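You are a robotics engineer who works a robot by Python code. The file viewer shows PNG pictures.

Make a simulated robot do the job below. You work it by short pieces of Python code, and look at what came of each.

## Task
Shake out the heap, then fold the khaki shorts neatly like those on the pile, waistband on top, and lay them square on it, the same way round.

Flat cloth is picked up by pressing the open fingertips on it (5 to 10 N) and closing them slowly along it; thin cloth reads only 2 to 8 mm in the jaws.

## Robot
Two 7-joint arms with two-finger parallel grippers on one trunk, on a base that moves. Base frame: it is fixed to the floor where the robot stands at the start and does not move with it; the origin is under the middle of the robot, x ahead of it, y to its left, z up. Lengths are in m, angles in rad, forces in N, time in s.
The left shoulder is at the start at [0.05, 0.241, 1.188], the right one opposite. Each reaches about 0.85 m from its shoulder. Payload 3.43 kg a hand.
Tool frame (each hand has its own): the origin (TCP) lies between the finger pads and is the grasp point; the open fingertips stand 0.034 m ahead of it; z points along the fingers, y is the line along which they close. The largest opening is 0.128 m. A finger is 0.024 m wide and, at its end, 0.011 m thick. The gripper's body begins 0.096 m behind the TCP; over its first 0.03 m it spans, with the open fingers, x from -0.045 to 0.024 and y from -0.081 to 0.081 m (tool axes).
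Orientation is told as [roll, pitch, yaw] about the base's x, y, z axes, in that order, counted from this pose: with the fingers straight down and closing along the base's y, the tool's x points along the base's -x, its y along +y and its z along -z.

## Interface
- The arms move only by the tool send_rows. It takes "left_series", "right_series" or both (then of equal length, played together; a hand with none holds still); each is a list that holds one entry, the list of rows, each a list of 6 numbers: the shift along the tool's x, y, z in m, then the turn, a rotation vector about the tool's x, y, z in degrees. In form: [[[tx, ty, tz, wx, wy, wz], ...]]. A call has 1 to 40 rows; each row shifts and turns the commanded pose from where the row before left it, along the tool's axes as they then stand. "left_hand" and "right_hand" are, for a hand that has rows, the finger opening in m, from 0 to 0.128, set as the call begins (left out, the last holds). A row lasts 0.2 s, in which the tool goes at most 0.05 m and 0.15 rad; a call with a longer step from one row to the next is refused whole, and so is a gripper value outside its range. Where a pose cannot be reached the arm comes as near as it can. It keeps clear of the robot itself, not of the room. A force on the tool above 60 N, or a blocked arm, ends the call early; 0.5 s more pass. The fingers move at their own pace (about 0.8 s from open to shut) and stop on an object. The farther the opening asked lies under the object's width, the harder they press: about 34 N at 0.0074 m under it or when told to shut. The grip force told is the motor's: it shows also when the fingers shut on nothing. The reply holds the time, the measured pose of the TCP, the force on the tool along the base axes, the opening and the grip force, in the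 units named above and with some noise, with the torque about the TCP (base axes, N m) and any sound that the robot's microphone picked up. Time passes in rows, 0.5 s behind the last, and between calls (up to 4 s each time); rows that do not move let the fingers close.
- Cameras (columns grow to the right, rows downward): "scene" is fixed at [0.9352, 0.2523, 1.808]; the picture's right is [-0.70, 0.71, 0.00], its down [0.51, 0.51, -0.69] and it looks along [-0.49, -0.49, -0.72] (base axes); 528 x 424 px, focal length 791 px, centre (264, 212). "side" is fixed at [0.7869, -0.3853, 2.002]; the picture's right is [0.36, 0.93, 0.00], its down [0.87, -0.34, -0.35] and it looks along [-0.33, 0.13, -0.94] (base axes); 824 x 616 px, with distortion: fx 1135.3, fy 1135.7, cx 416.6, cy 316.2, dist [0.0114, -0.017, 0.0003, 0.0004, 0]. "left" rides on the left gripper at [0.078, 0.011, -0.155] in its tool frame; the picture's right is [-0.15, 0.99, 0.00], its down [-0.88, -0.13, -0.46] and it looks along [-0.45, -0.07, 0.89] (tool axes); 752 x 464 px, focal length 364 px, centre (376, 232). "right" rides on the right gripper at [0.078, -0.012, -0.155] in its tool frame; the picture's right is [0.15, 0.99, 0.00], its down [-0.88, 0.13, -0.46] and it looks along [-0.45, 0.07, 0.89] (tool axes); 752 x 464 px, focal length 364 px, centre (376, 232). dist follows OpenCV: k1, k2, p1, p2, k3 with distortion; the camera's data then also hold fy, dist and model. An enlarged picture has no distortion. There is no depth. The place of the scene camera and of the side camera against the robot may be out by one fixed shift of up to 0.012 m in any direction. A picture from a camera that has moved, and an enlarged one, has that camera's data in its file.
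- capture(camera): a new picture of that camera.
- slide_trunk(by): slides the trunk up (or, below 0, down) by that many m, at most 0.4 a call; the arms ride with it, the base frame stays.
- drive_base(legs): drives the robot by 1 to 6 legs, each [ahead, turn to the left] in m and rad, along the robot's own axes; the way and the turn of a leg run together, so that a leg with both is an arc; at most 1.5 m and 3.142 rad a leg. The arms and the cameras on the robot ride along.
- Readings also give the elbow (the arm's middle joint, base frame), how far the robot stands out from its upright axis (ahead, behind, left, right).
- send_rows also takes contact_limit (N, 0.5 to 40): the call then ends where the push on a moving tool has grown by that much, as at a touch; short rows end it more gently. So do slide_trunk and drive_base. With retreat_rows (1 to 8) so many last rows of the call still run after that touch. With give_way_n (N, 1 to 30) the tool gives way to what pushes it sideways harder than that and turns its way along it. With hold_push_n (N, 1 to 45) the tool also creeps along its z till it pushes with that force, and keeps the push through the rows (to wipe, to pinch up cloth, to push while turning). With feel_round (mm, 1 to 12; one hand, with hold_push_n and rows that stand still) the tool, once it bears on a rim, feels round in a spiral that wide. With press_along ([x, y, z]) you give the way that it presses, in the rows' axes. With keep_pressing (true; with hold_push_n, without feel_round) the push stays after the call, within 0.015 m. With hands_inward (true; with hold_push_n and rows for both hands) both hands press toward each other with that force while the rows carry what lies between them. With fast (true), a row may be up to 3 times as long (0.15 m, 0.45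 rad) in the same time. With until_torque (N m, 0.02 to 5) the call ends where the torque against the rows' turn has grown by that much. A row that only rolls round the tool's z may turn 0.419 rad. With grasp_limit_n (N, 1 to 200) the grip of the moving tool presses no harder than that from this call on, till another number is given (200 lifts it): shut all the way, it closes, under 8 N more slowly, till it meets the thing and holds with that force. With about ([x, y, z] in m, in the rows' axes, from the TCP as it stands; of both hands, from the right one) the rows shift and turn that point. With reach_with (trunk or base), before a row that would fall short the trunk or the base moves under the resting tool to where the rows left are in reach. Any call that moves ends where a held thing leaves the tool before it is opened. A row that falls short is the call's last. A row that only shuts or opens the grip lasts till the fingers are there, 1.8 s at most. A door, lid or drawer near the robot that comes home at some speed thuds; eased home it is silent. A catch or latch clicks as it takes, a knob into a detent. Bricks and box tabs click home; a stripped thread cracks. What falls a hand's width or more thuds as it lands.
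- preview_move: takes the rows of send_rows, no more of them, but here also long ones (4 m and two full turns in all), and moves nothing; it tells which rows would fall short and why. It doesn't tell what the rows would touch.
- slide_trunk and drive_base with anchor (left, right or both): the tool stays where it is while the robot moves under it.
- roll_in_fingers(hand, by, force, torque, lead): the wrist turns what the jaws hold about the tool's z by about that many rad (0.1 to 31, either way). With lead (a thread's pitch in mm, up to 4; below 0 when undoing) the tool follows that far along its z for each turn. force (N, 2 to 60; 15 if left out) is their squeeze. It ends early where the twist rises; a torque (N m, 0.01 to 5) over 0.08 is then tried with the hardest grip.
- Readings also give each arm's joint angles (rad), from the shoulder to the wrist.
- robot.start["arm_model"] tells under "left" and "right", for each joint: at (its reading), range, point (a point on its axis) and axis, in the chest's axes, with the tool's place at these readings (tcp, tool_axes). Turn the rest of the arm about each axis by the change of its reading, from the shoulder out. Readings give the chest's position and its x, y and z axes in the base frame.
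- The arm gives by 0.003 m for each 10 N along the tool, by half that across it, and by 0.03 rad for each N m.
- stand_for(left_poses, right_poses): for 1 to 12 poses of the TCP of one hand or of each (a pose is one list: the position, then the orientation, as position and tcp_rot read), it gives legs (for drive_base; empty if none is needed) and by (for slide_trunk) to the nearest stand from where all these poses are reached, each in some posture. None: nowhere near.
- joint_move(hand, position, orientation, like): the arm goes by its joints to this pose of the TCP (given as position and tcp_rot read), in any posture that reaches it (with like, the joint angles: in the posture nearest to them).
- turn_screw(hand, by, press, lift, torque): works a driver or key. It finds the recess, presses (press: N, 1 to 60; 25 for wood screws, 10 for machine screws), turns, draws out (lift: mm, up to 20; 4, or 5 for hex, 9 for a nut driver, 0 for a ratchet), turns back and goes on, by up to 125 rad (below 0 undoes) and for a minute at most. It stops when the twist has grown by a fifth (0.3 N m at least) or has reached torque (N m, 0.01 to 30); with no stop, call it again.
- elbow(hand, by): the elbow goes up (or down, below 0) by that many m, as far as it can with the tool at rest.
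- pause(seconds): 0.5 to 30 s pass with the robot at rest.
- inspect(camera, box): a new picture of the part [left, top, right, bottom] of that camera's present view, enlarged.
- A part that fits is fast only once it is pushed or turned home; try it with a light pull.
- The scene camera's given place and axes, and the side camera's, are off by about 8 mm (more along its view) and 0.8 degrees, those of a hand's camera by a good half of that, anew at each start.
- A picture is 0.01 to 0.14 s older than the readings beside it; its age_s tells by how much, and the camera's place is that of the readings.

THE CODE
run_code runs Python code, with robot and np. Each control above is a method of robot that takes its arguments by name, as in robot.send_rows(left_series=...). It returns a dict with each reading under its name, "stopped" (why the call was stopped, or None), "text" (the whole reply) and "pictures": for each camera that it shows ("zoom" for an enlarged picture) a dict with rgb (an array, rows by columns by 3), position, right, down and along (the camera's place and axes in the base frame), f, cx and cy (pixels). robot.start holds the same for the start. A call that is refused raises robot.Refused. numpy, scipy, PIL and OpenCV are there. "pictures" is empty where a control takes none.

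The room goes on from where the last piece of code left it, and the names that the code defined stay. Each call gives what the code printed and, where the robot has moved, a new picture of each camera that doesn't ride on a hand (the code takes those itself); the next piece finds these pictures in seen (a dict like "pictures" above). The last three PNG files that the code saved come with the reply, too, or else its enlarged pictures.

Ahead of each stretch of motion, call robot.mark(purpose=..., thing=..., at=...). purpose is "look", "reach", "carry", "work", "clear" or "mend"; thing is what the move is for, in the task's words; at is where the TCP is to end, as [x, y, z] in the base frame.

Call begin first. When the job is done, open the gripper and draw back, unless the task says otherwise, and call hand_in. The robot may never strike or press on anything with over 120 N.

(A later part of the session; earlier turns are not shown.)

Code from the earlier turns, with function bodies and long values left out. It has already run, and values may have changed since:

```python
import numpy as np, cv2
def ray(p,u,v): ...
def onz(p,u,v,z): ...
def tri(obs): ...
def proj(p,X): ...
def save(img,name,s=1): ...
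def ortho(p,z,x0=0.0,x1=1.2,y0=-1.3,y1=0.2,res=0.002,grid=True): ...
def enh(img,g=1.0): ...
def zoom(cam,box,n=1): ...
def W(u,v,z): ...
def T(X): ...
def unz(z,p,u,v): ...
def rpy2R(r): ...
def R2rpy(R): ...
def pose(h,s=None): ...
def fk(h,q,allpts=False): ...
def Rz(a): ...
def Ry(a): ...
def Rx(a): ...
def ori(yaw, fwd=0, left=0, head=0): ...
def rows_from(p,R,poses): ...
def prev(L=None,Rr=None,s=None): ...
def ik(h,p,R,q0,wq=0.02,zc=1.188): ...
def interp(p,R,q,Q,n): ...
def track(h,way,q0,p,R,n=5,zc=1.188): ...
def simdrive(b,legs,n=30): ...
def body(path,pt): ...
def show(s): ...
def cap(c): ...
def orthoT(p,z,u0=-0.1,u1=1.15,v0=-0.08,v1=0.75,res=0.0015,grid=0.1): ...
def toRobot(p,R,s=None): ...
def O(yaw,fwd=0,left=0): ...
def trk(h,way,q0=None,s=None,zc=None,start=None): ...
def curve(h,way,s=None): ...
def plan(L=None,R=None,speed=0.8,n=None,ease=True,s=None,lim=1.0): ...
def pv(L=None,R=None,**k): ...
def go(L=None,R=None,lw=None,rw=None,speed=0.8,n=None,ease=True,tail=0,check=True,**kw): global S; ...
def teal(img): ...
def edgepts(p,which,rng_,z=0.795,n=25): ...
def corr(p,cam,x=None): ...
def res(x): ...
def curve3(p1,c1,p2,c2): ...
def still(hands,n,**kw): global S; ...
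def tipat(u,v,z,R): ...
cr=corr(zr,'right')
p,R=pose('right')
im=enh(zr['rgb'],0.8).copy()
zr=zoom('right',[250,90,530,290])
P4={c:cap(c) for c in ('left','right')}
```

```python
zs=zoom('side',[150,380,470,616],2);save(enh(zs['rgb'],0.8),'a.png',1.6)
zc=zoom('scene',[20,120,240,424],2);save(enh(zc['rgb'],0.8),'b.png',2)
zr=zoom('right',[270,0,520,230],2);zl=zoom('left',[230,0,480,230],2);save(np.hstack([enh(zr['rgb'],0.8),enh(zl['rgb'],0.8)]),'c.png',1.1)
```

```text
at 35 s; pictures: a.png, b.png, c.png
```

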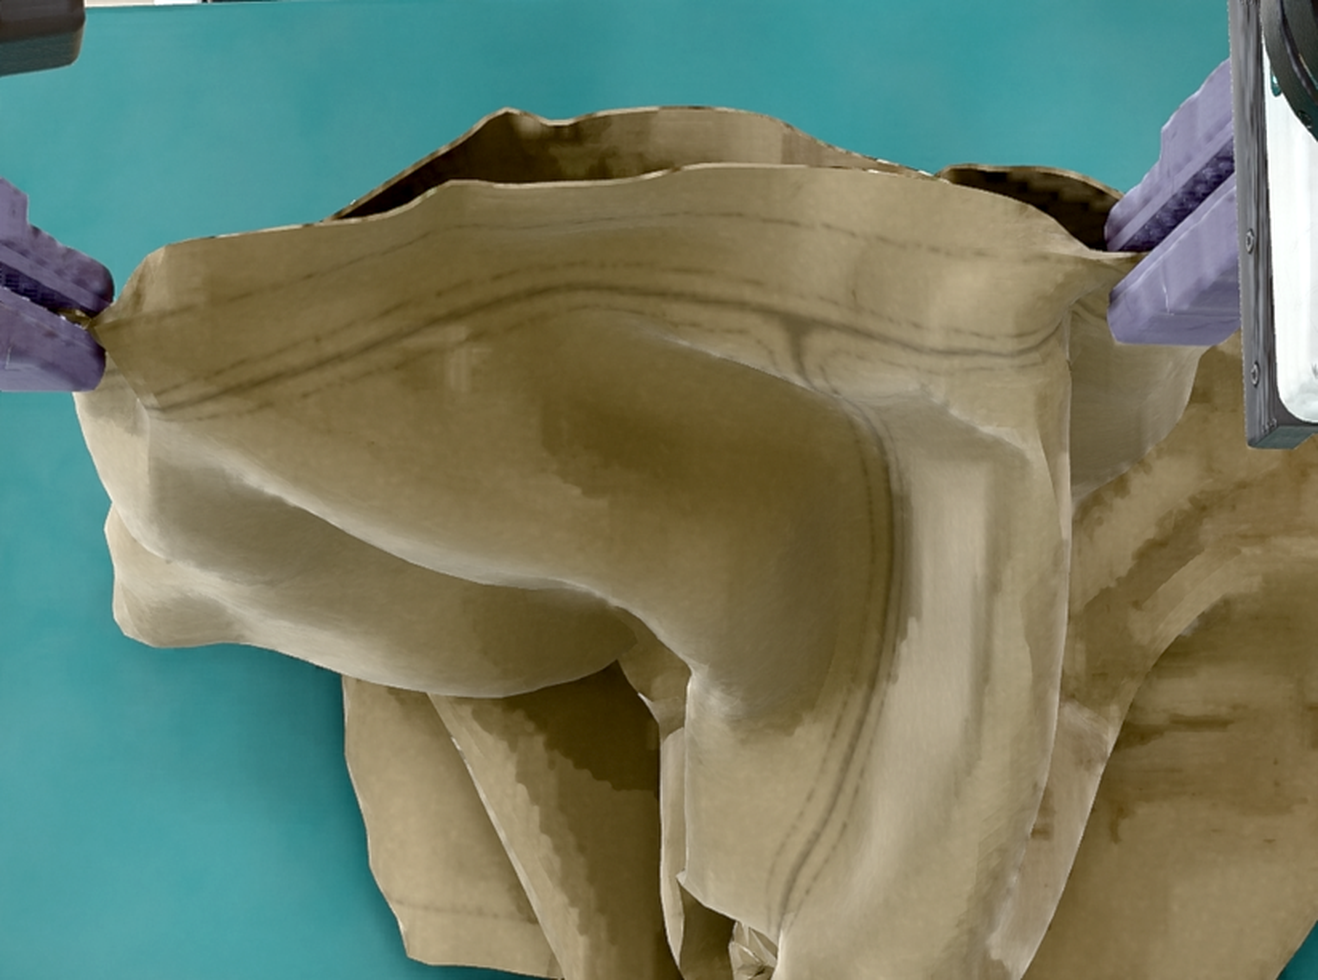

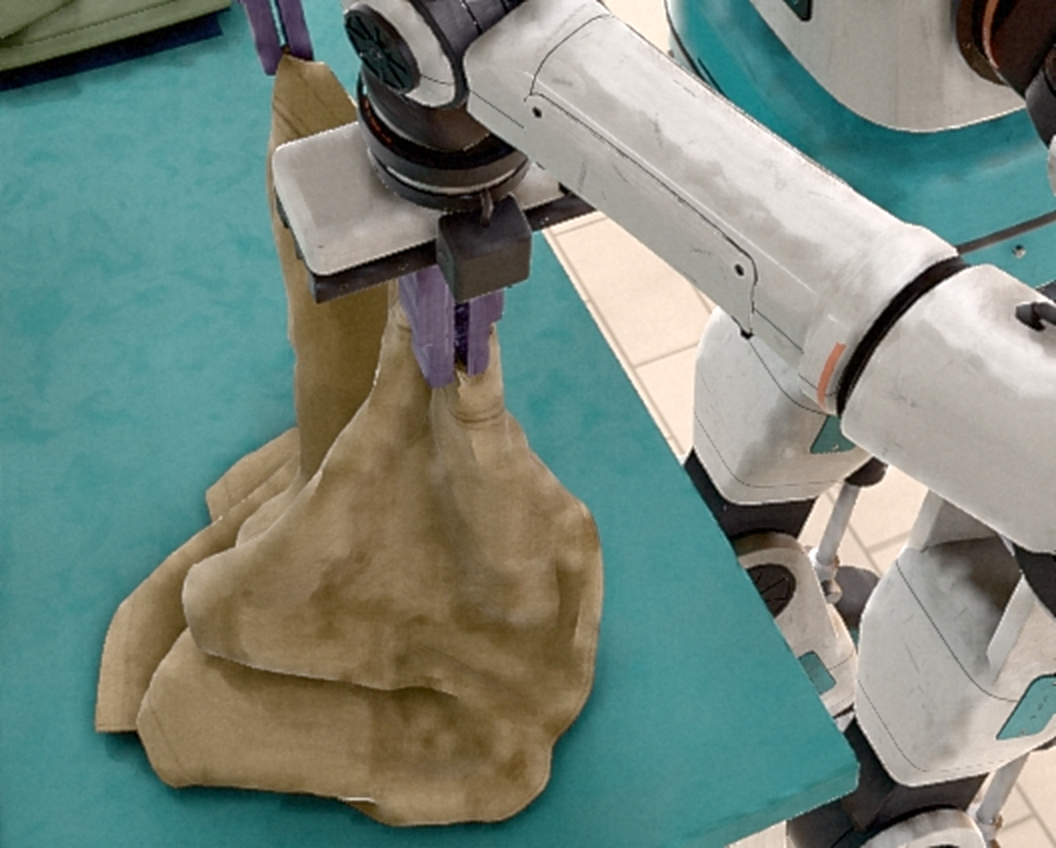

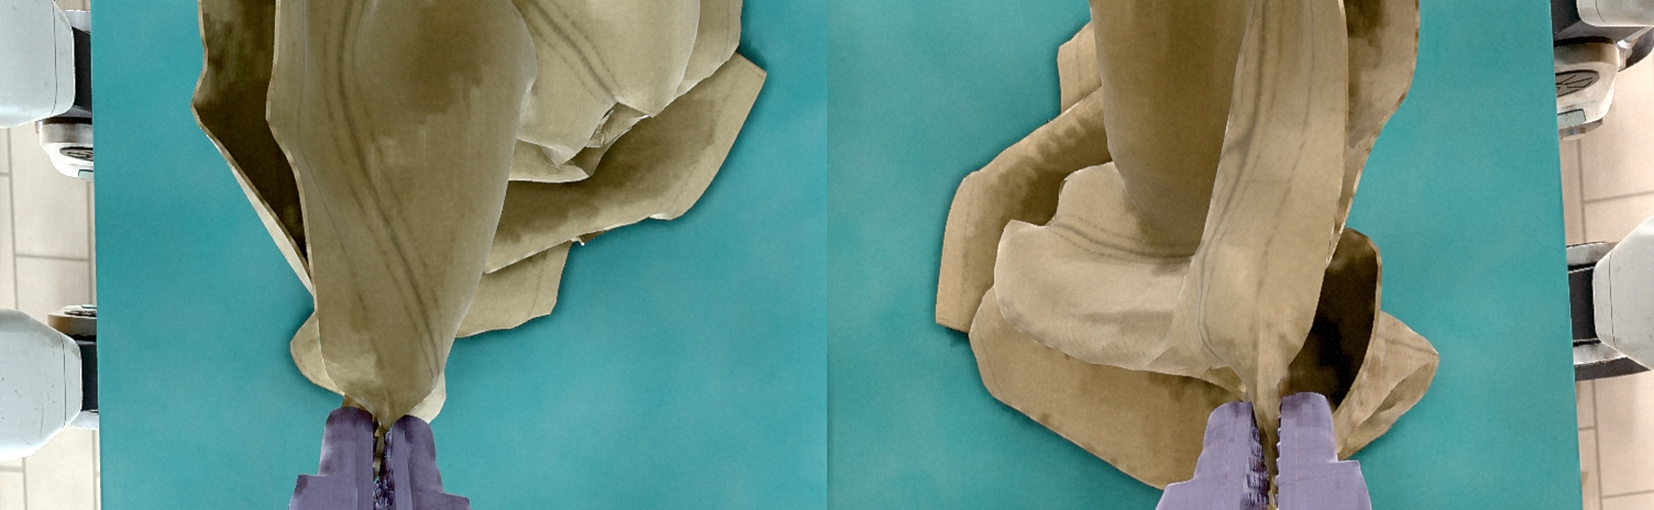

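```python
Lw=[(W(0.17,0.165,1.17),O(90,0,-32)),(W(0.225,0.18,1.215),O(90,0,-52))]
Rw=[(W(0.375,0.18,1.25),O(-92,18,10)),(W(0.37,0.20,1.39),O(-90,38,10))]
robot.mark(purpose='work',thing='shake out the heap (khaki shorts)',at=Rw[-1][0].tolist())
if go(L=Lw,R=Rw,speed=0.6):
    P5={c:cap(c) for c in ('left','right')}
    save(P5['left']['rgb'],'l.png',1.3);save(P5['right']['rgb'],'r.png',1.3)
```

```text
stopped None t 37.0 base [0.183, -0.323, -0.342] [ 0.2775 -0.1999] chest [0.182, -0.3237, 1.1879]
left T [0.2251 0.1814 1.2149] rot [ 0.  52.2 70.5] F [0.9, 0.4, -1.4] w 0.0053 g 34.3 q [1.95, 0.956, -1.45, 1.962, -0.752, 1.068, -0.536]
right T [0.3715 0.1996 1.3894] rot [  38.3    8.4 -106.8] F [-1.2, 0.5, 0.0] w 0.003 g 33.9 q [2.487, 0.515, -1.347, 1.611, -1.269, 1.766, -0.344]
at 38 s; pictures: scene, side, l.png, r.png
```

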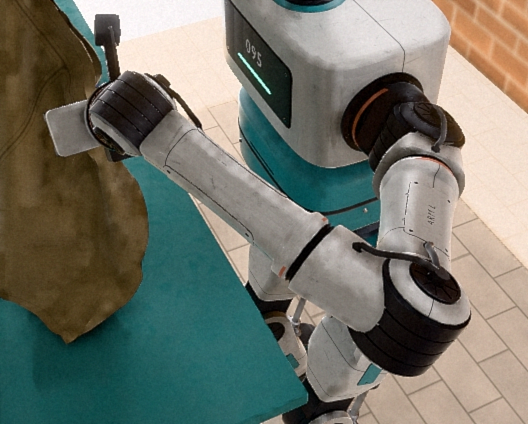

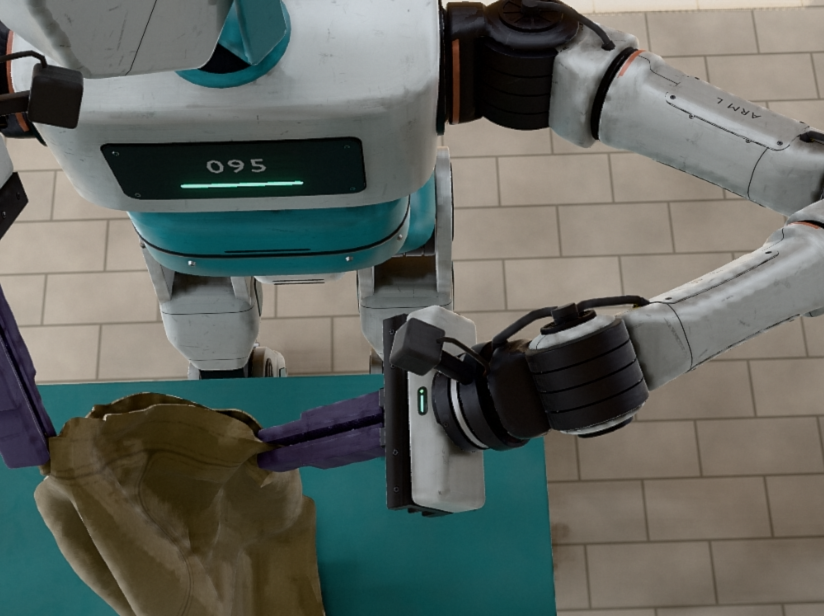

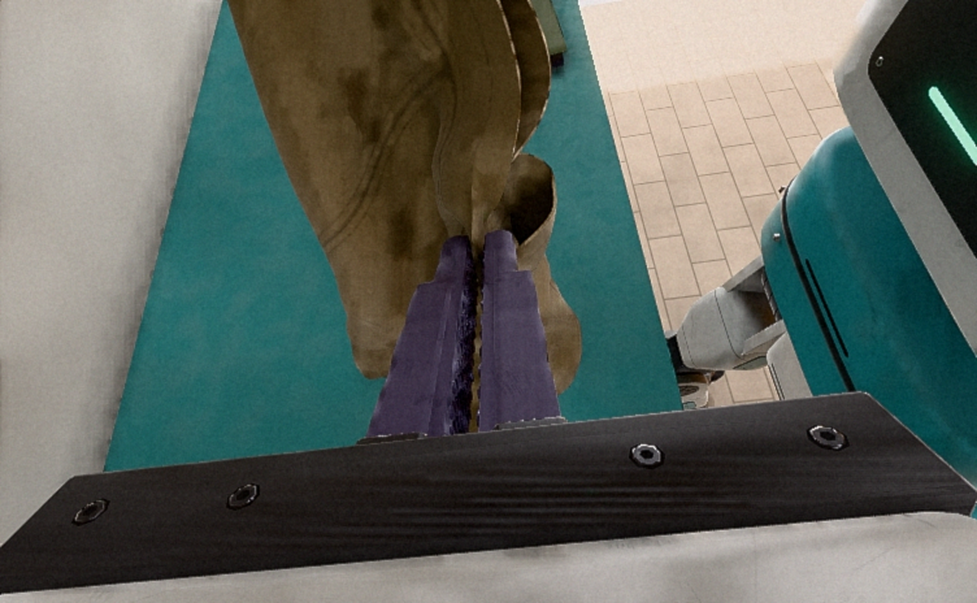

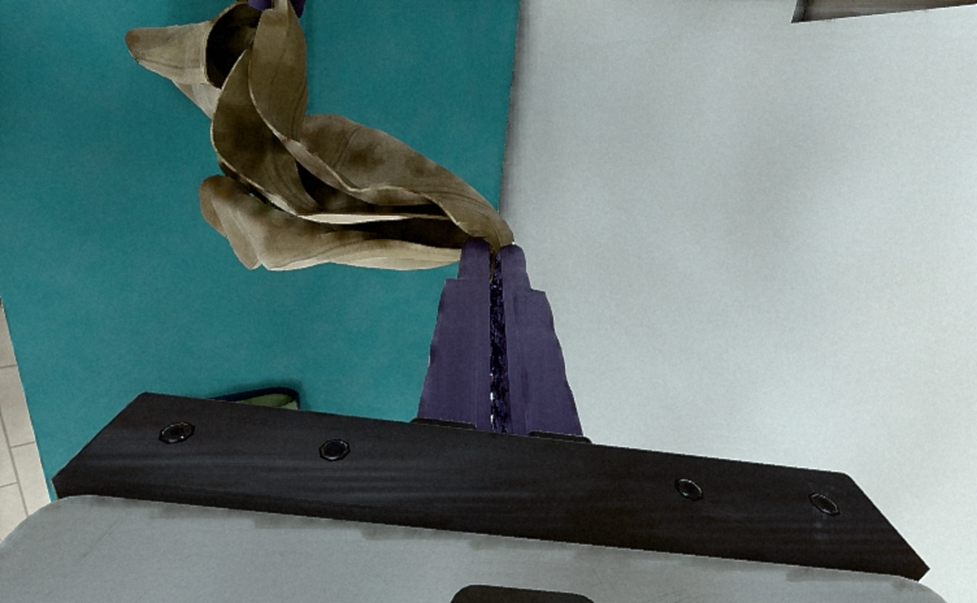

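```python
zr=zoom('right',[80,0,420,225],3);save(enh(zr['rgb'],0.7),'a.png',2)
zs=zoom('side',[10,370,340,616],2);save(enh(zs['rgb'],0.7),'b.png',1.6)
zl=zoom('left',[200,0,500,320],3);save(enh(zl['rgb'],0.7),'c.png',2)
```

```text
at 41 s; pictures: a.png, b.png, c.png
```

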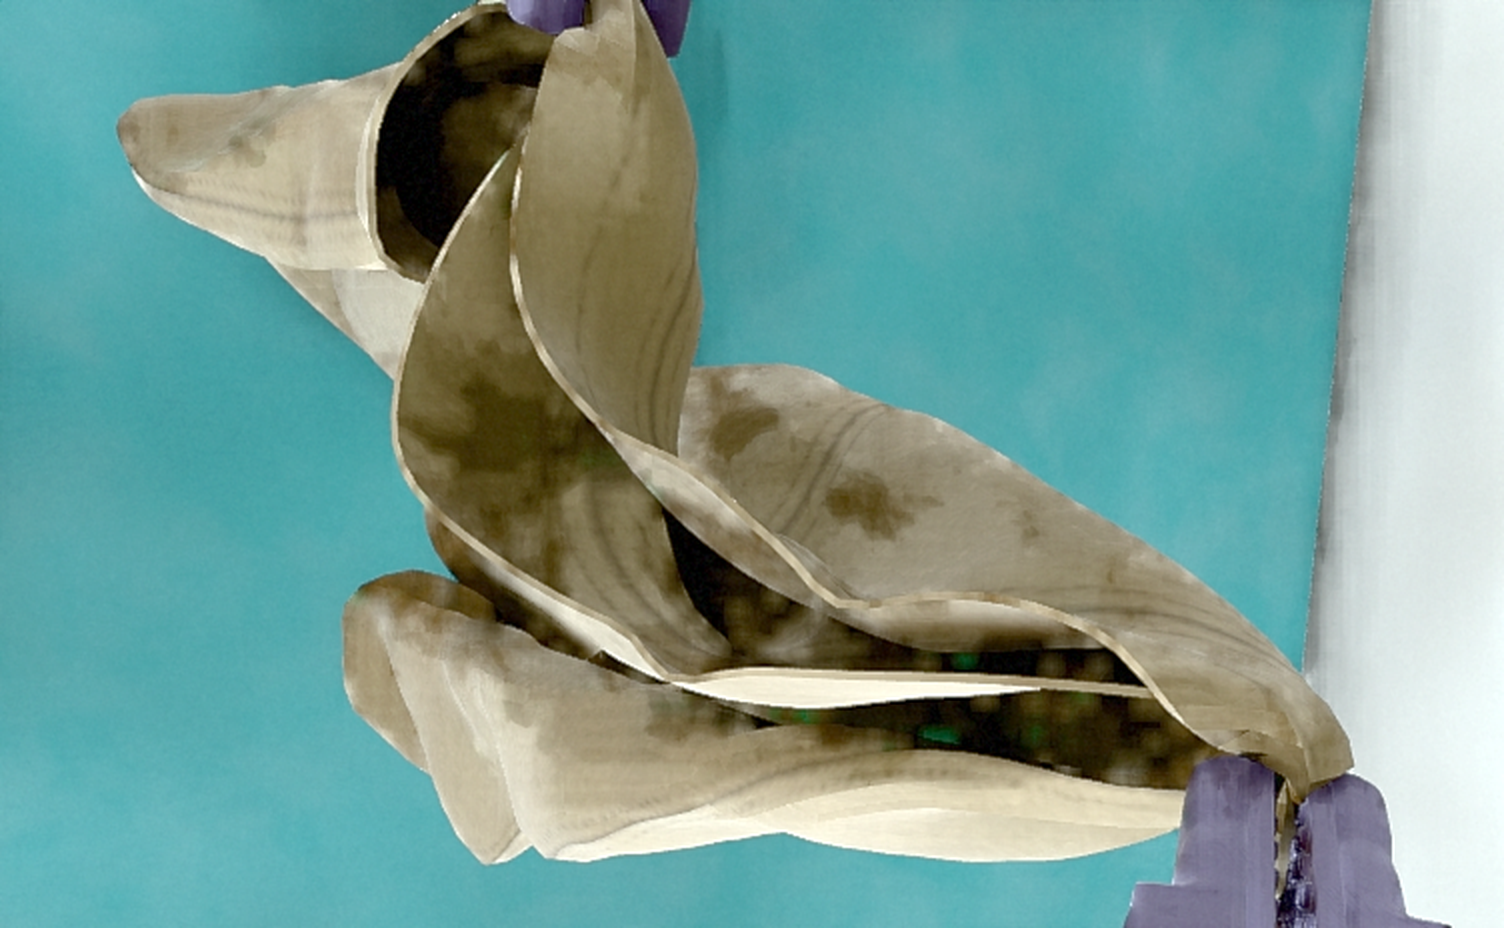

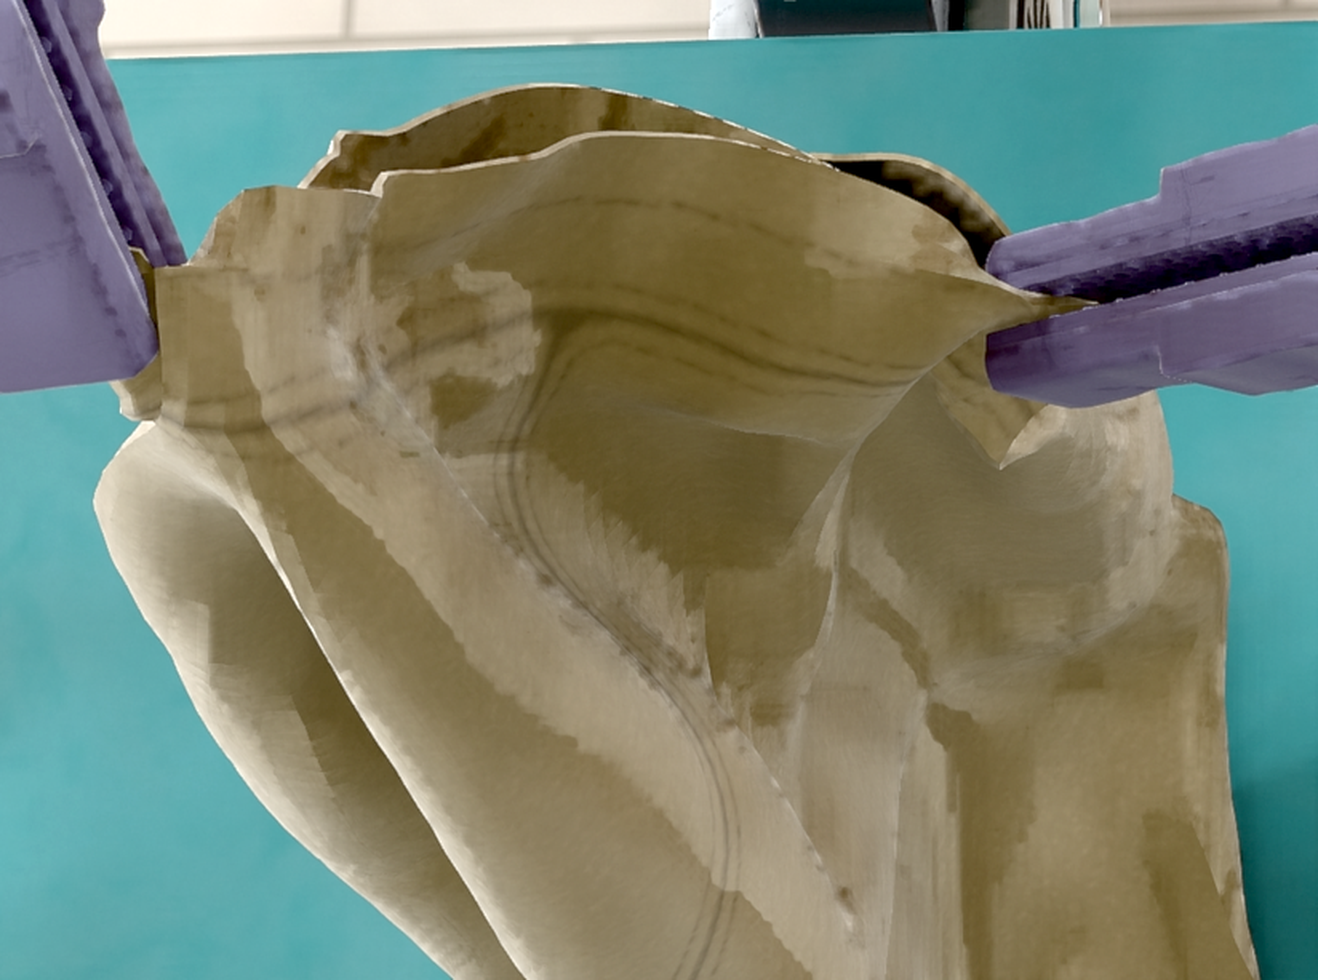

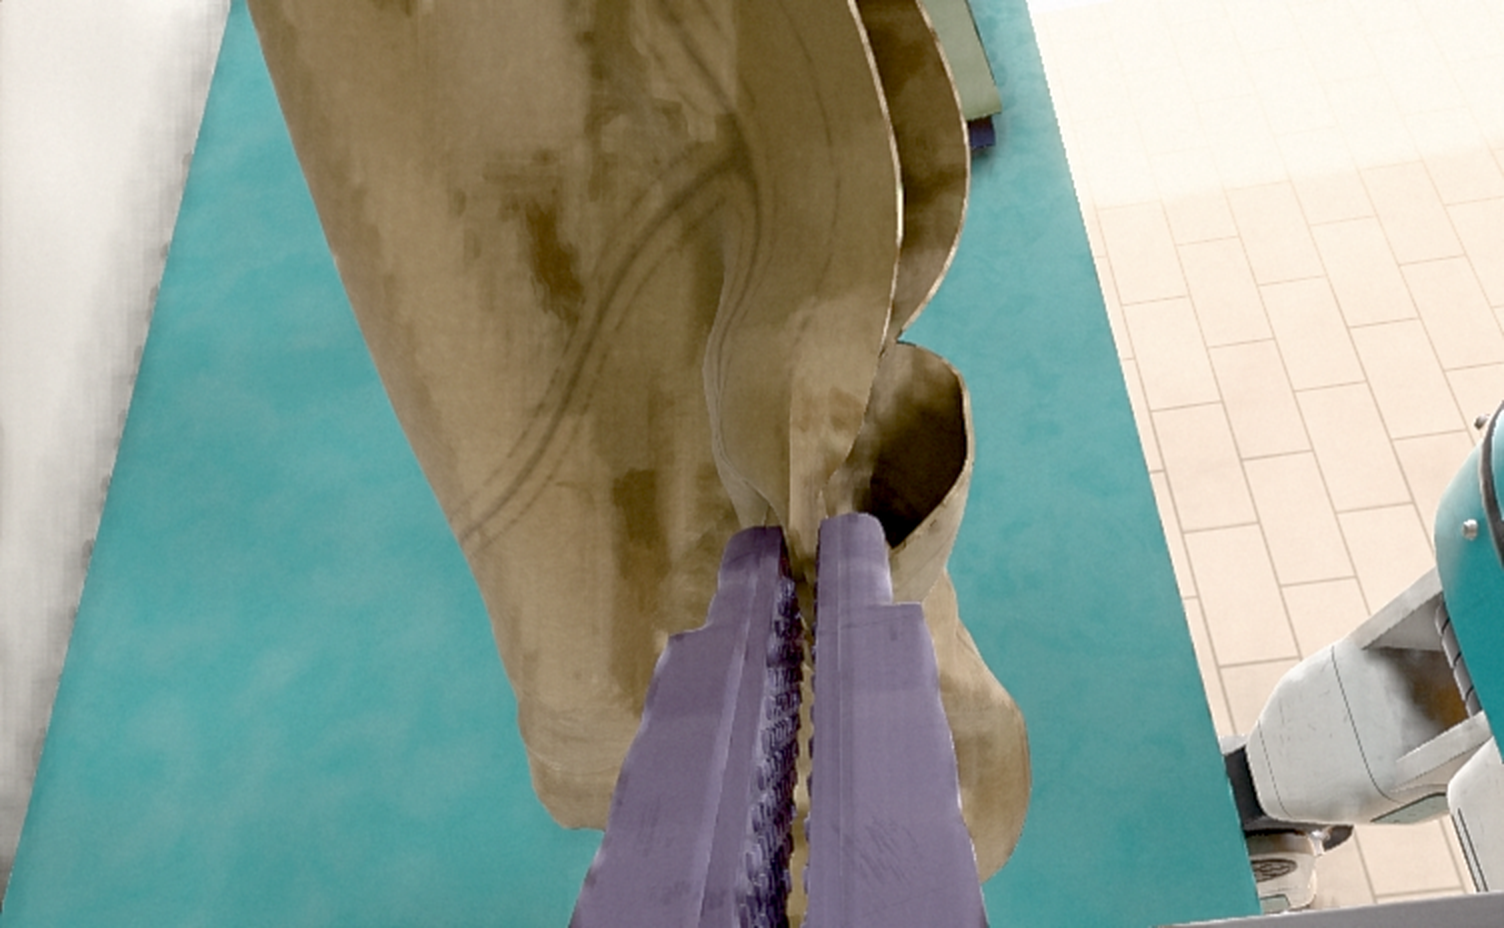

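```python
robot.mark(purpose='clear',thing='waistband fold of the khaki shorts',at=W(0.14,0.16,1.09).tolist())
go(L=[(W(0.275,0.19,1.175),O(90,0,-62))],n=4)
go(L=[(W(0.265,0.19,1.178),O(90,0,-62)),(W(0.21,0.18,1.16),O(90,0,-68)),(W(0.13,0.16,1.10),O(90,0,-75))],lw=0.09,n=8)
P6={c:cap(c) for c in ('left','right')}
save(P6['left']['rgb'],'l.png',1.5);save(P6['right']['rgb'],'r.png',1.5)
```

```text
stopped None t 42.5 base [0.183, -0.323, -0.342] [ 0.2775 -0.1999] chest [0.1819, -0.3235, 1.1879]
left T [0.2744 0.1892 1.1751] rot [ 0.  61.9 70.7] F [0.5, 0.0, 1.9] w 0.0053 g 33.7 q [1.77, 0.916, -1.47, 2.04, -0.813, 0.773, -0.599]
right T [0.3712 0.1993 1.3895] rot [  38.3    8.4 -106.8] F [-1.0, -0.3, 0.0] w 0.003 g 34.0 q [2.485, 0.515, -1.346, 1.611, -1.269, 1.766, -0.344]
stopped None t 44.9 base [0.183, -0.323, -0.342] [ 0.2775 -0.1999] chest [0.1819, -0.3236, 1.1879]
left T [0.1301 0.1604 1.1003] rot [ 0.7 75.3 71.3] F [0.3, -1.1, 0.5] w 0.0904 g 0.0 q [1.267, 1.435, -1.342, 2.096, -0.363, 0.922, -1.421]
right T [0.3715 0.1994 1.3893] rot [  38.2    8.4 -106.8] F [-1.1, -0.2, -0.3] w 0.003 g 34.2 q [2.485, 0.515, -1.346, 1.611, -1.269, 1.766, -0.344]
at 46 s; pictures: scene, side, l.png, r.png
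```

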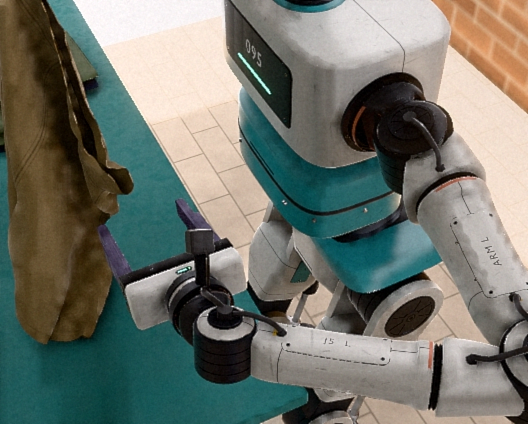

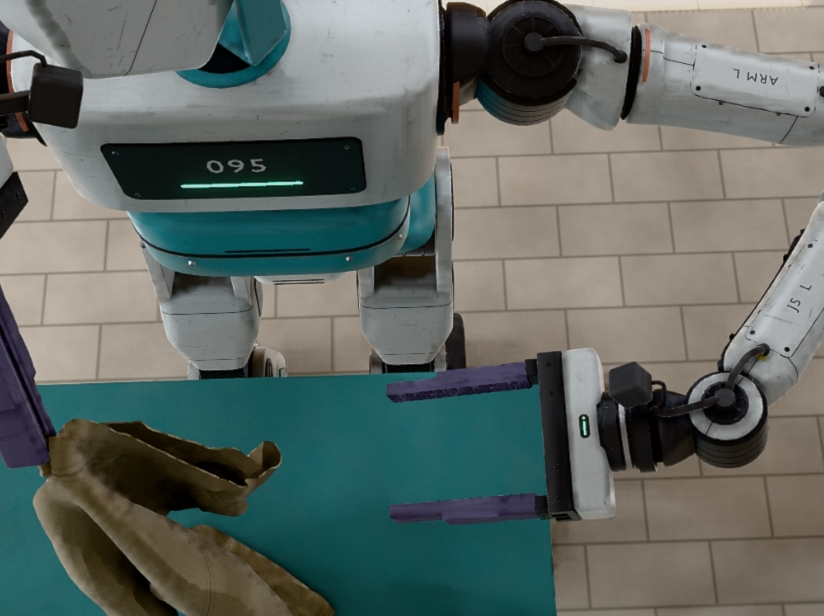

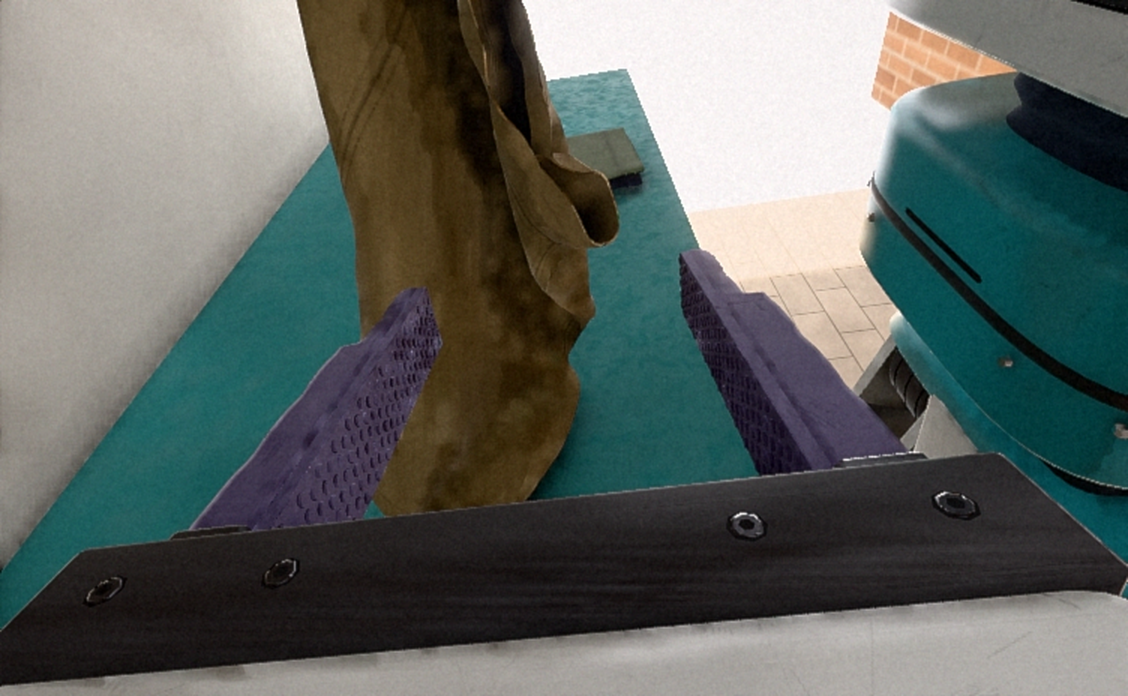

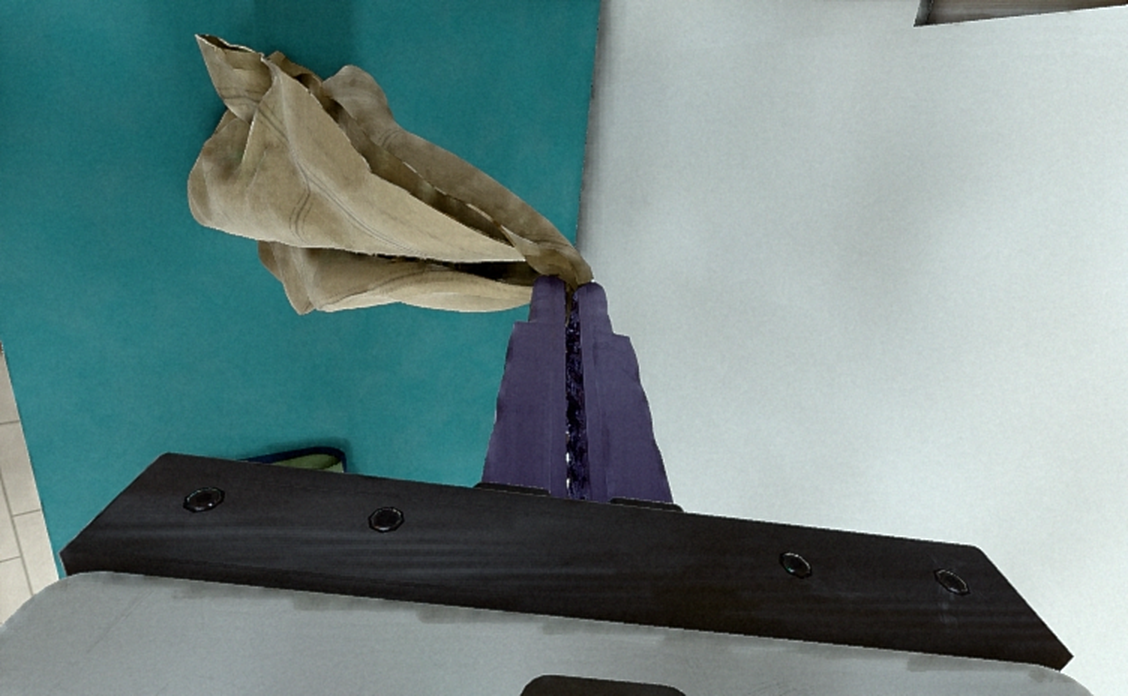

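```python
zl=zoom('left',[270,40,470,250],3);zs=zoom('side',[150,410,310,540],3);zc=zoom('scene',[50,90,160,240],4);zr=zoom('right',[110,10,290,150],3)
save(enh(zl['rgb'],0.6),'a.png',2);save(np.hstack([enh(zs['rgb'],0.7),cv2.resize(enh(zc['rgb'],0.7),(767,616))]),'b.png',1);save(enh(zr['rgb'],0.8),'c.png',2)
print(zl['age_s'])
```

```text
Traceback (most recent call last):
  File "code34", line 3, in <module>
    save(enh(zl['rgb'],0.6),'a.png',2);save(np.hstack([enh(zs['rgb'],0.7),cv2.resize(enh(zc['rgb'],0.7),(767,616))]),'b.png',1);save(enh(zr['rgb'],0.8),'c.png',2)
                                            ~~~~~~~~~^^^^^^^^^^^^^^^^^^^^^^^^^^^^^^^^^^^^^^^^^^^^^^^^^^^^^^^^^^^^^^^
ValueError: all the input array dimensions except for the concatenation axis must match exactly, but along dimension 0, the array at index 0 has size 613 and the array at index 1 has size 616
at 49 s; pictures: a.png
```

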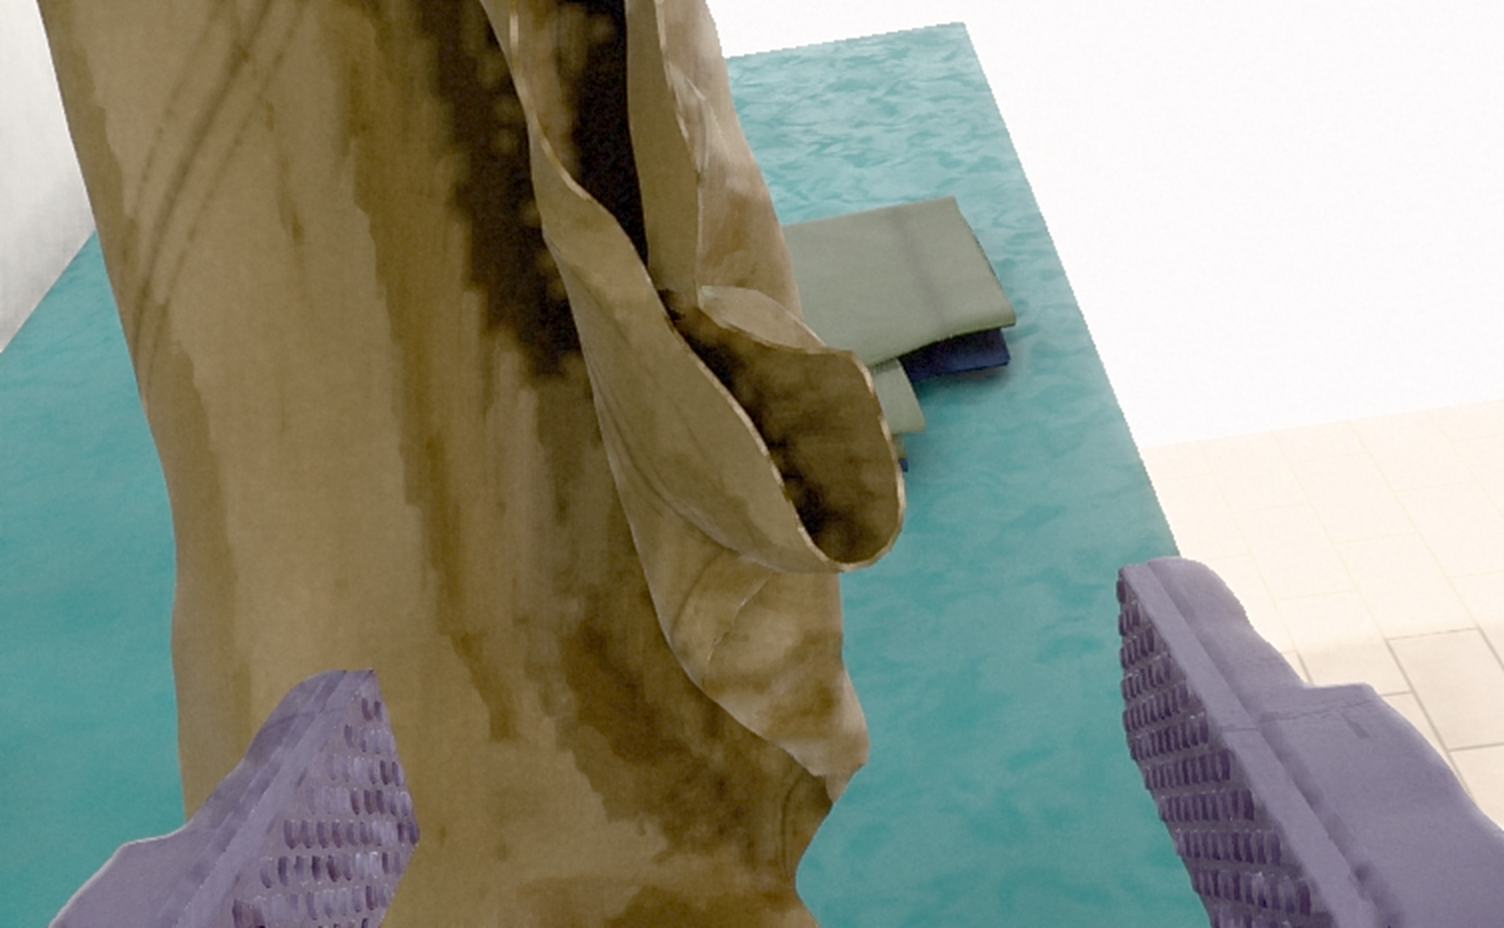

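```python
zl=zoom('left',[300,70,440,240],3);zs=zoom('side',[150,410,310,540],3);zc=zoom('scene',[50,90,160,240],4);zr=zoom('right',[110,10,290,150],3)
save(enh(zs['rgb'],0.7),'a.png',1.5);save(enh(zc['rgb'],0.7),'b.png',2);save(enh(zr['rgb'],0.9),'c.png',2)
```

```text
at 49 s; pictures: a.png, b.png, c.png
```

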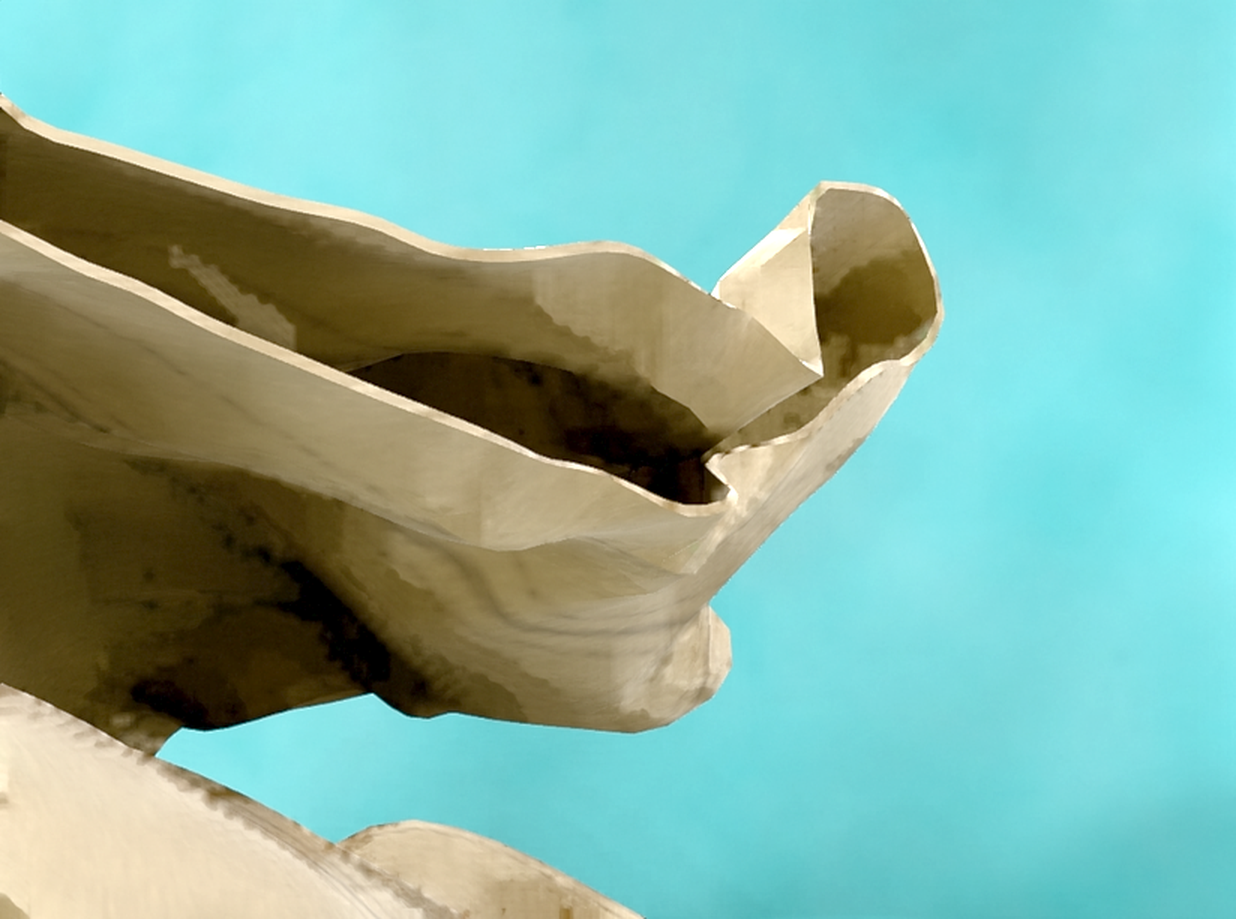

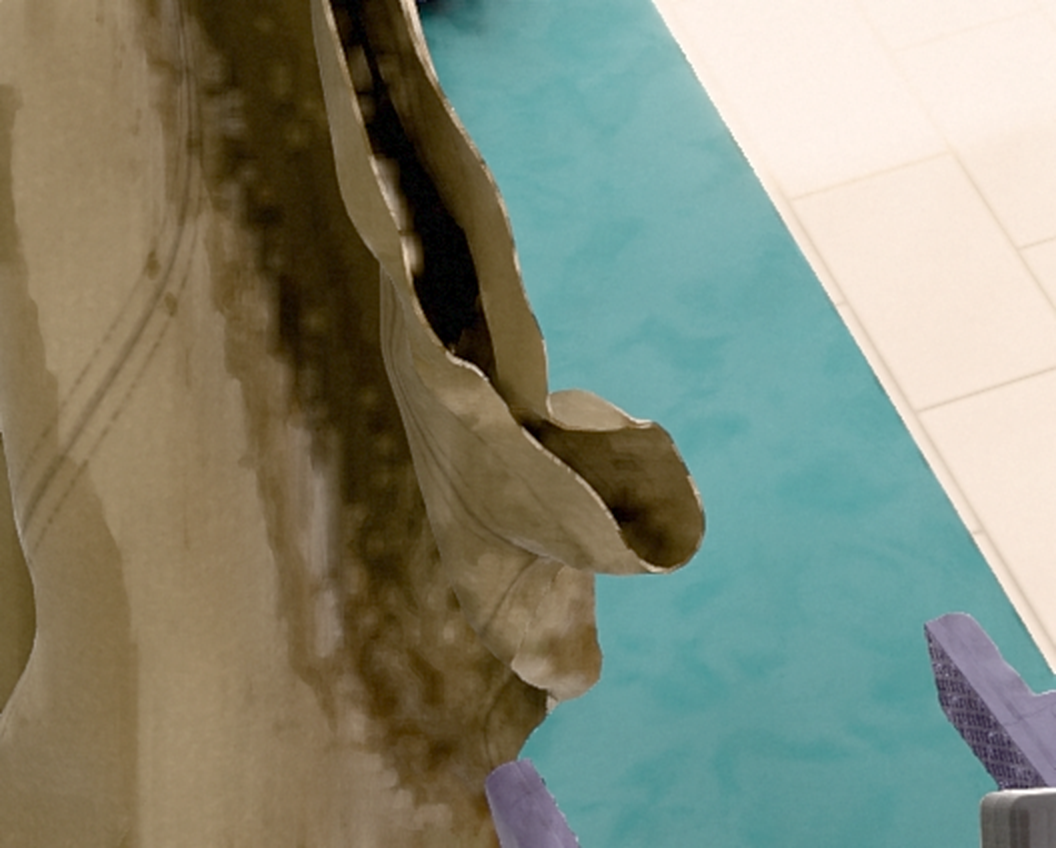

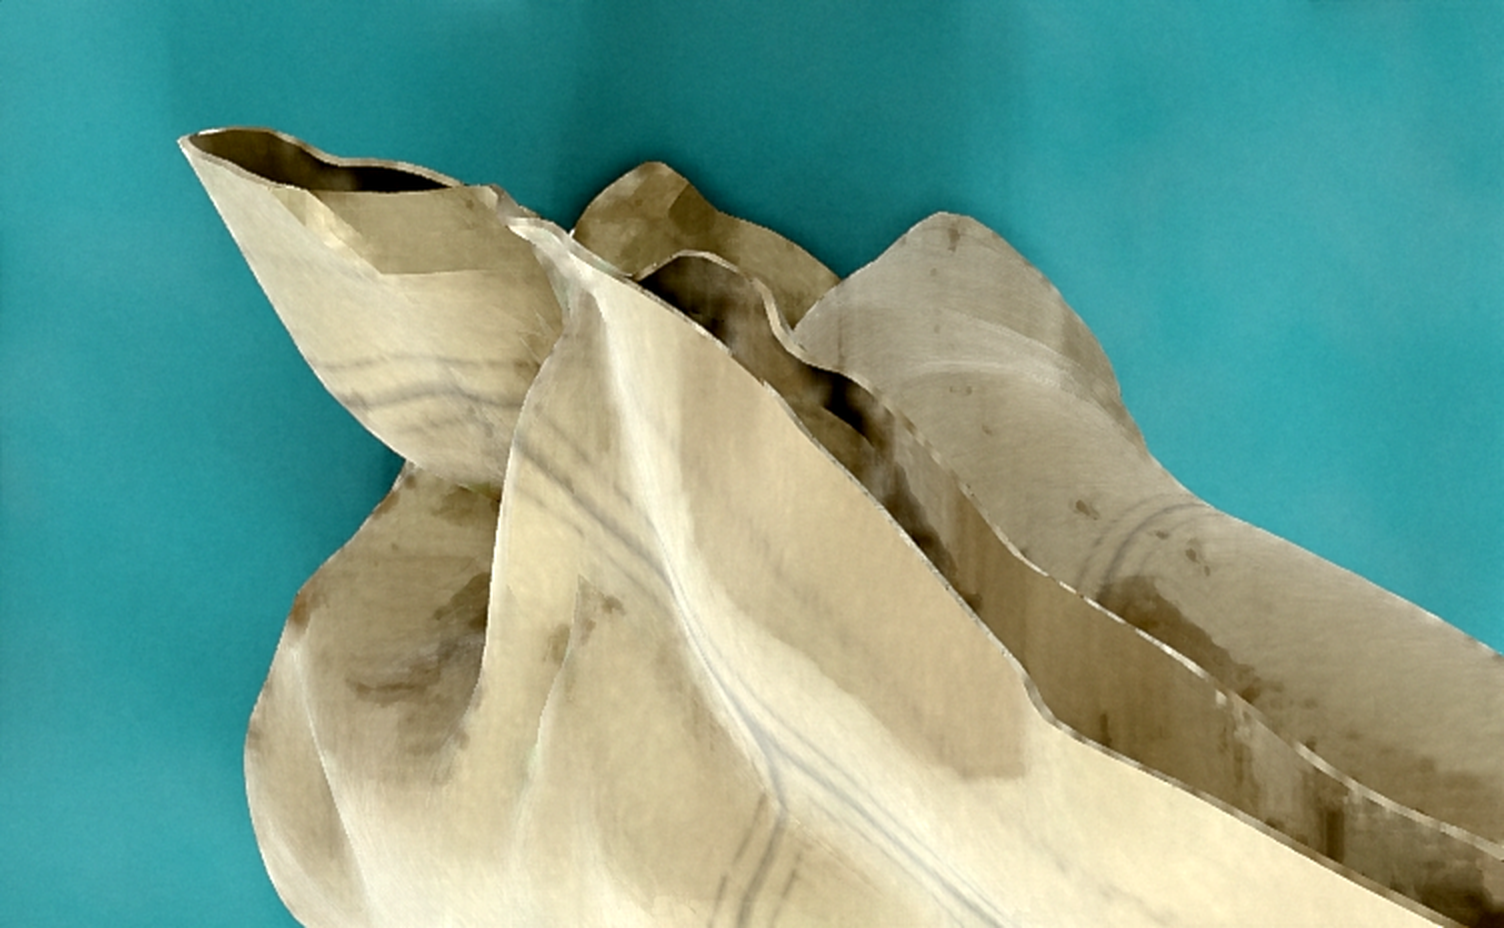

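```python
cs,cc,cr,cl=corr(zs,'side'),corr(zc,'scene'),corr(zr,'right'),corr(zl,'left')
sidec=np.array([(822,372),(812,290),(812,200),(825,185),(880,190),(925,240),(940,310),(910,358),(860,380),(800,435),(715,455)])/1.5
scc=np.array([(550,420),(600,430),(650,423),(680,450),(703,515),(690,555),(660,572),(630,550),(595,490),(530,430),(480,375)])/2
rc=np.array([(495,190),(400,192),(290,187),(230,165),(185,142),(230,129),(280,135),(330,158),(410,165),(460,185)])/2
def curve3b(p1,c1,p2,c2,p3,c3):
    def dens(c): t=np.linspace(0,len(c)-1,150);return np.c_[np.interp(t,range(len(c)),c[:,0]),np.interp(t,range(len(c)),c[:,1])]
    d2,d3=dens(c2),dens(c3);out=[]
    for u,v in c1:
        o,d=ray(p1,u,v);ts=np.linspace(0.3,1.3,2000);X=o+ts[:,None]*d
        e=sum(np.linalg.norm(proj(p,X)[:,None]-dd[None],axis=2).min(1)*np.linalg.norm(X-p['position'],axis=1)/p['f'] for p,dd in ((p2,d2),(p3,d3)))
        i=e.argmin();out.append(X[i]);print((u*2,v*2),T(X[i]),round(e[i],4))
    return np.array(out)
loop=curve3b(cc,scc,cs,sidec,cr,rc)
im=enh(zl['rgb'],0.6).copy()
for X in loop: cv2.circle(im,tuple(proj(cl,X).astype(int)),2,(255,0,0),-1)
save(im,'a.png',2)
```

```text
(np.float64(550.0), np.float64(420.0)) [0.272  0.164  1.0936] 0.001
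(np.float64(600.0), np.float64(430.0)) [0.274  0.1524 1.084 ] 0.0006
(np.float64(650.0), np.float64(423.0)) [0.2691 0.1414 1.0858] 0.0007
(np.float64(680.0), np.float64(450.0)) [0.2709 0.1349 1.0729] 0.0036
(np.float64(703.0), np.float64(515.0)) [0.2699 0.1322 1.0511] 0.0084
(np.float64(690.0), np.float64(555.0)) [0.2677 0.1375 1.0417] 0.0016
(np.float64(660.0), np.float64(572.0)) [0.2646 0.1462 1.0424] 0.0006
(np.float64(630.0), np.float64(550.0)) [0.2663 0.1521 1.0509] 0.001
(np.float64(595.0), np.float64(490.0)) [0.2725 0.1565 1.0674] 0.0034
(np.float64(530.0), np.float64(430.0)) [0.2716 0.1691 1.0928] 0.003
(np.float64(480.0), np.float64(375.0)) [0.2738 0.1775 1.1117] 0.0197
at 49 s; pictures: a.png
```

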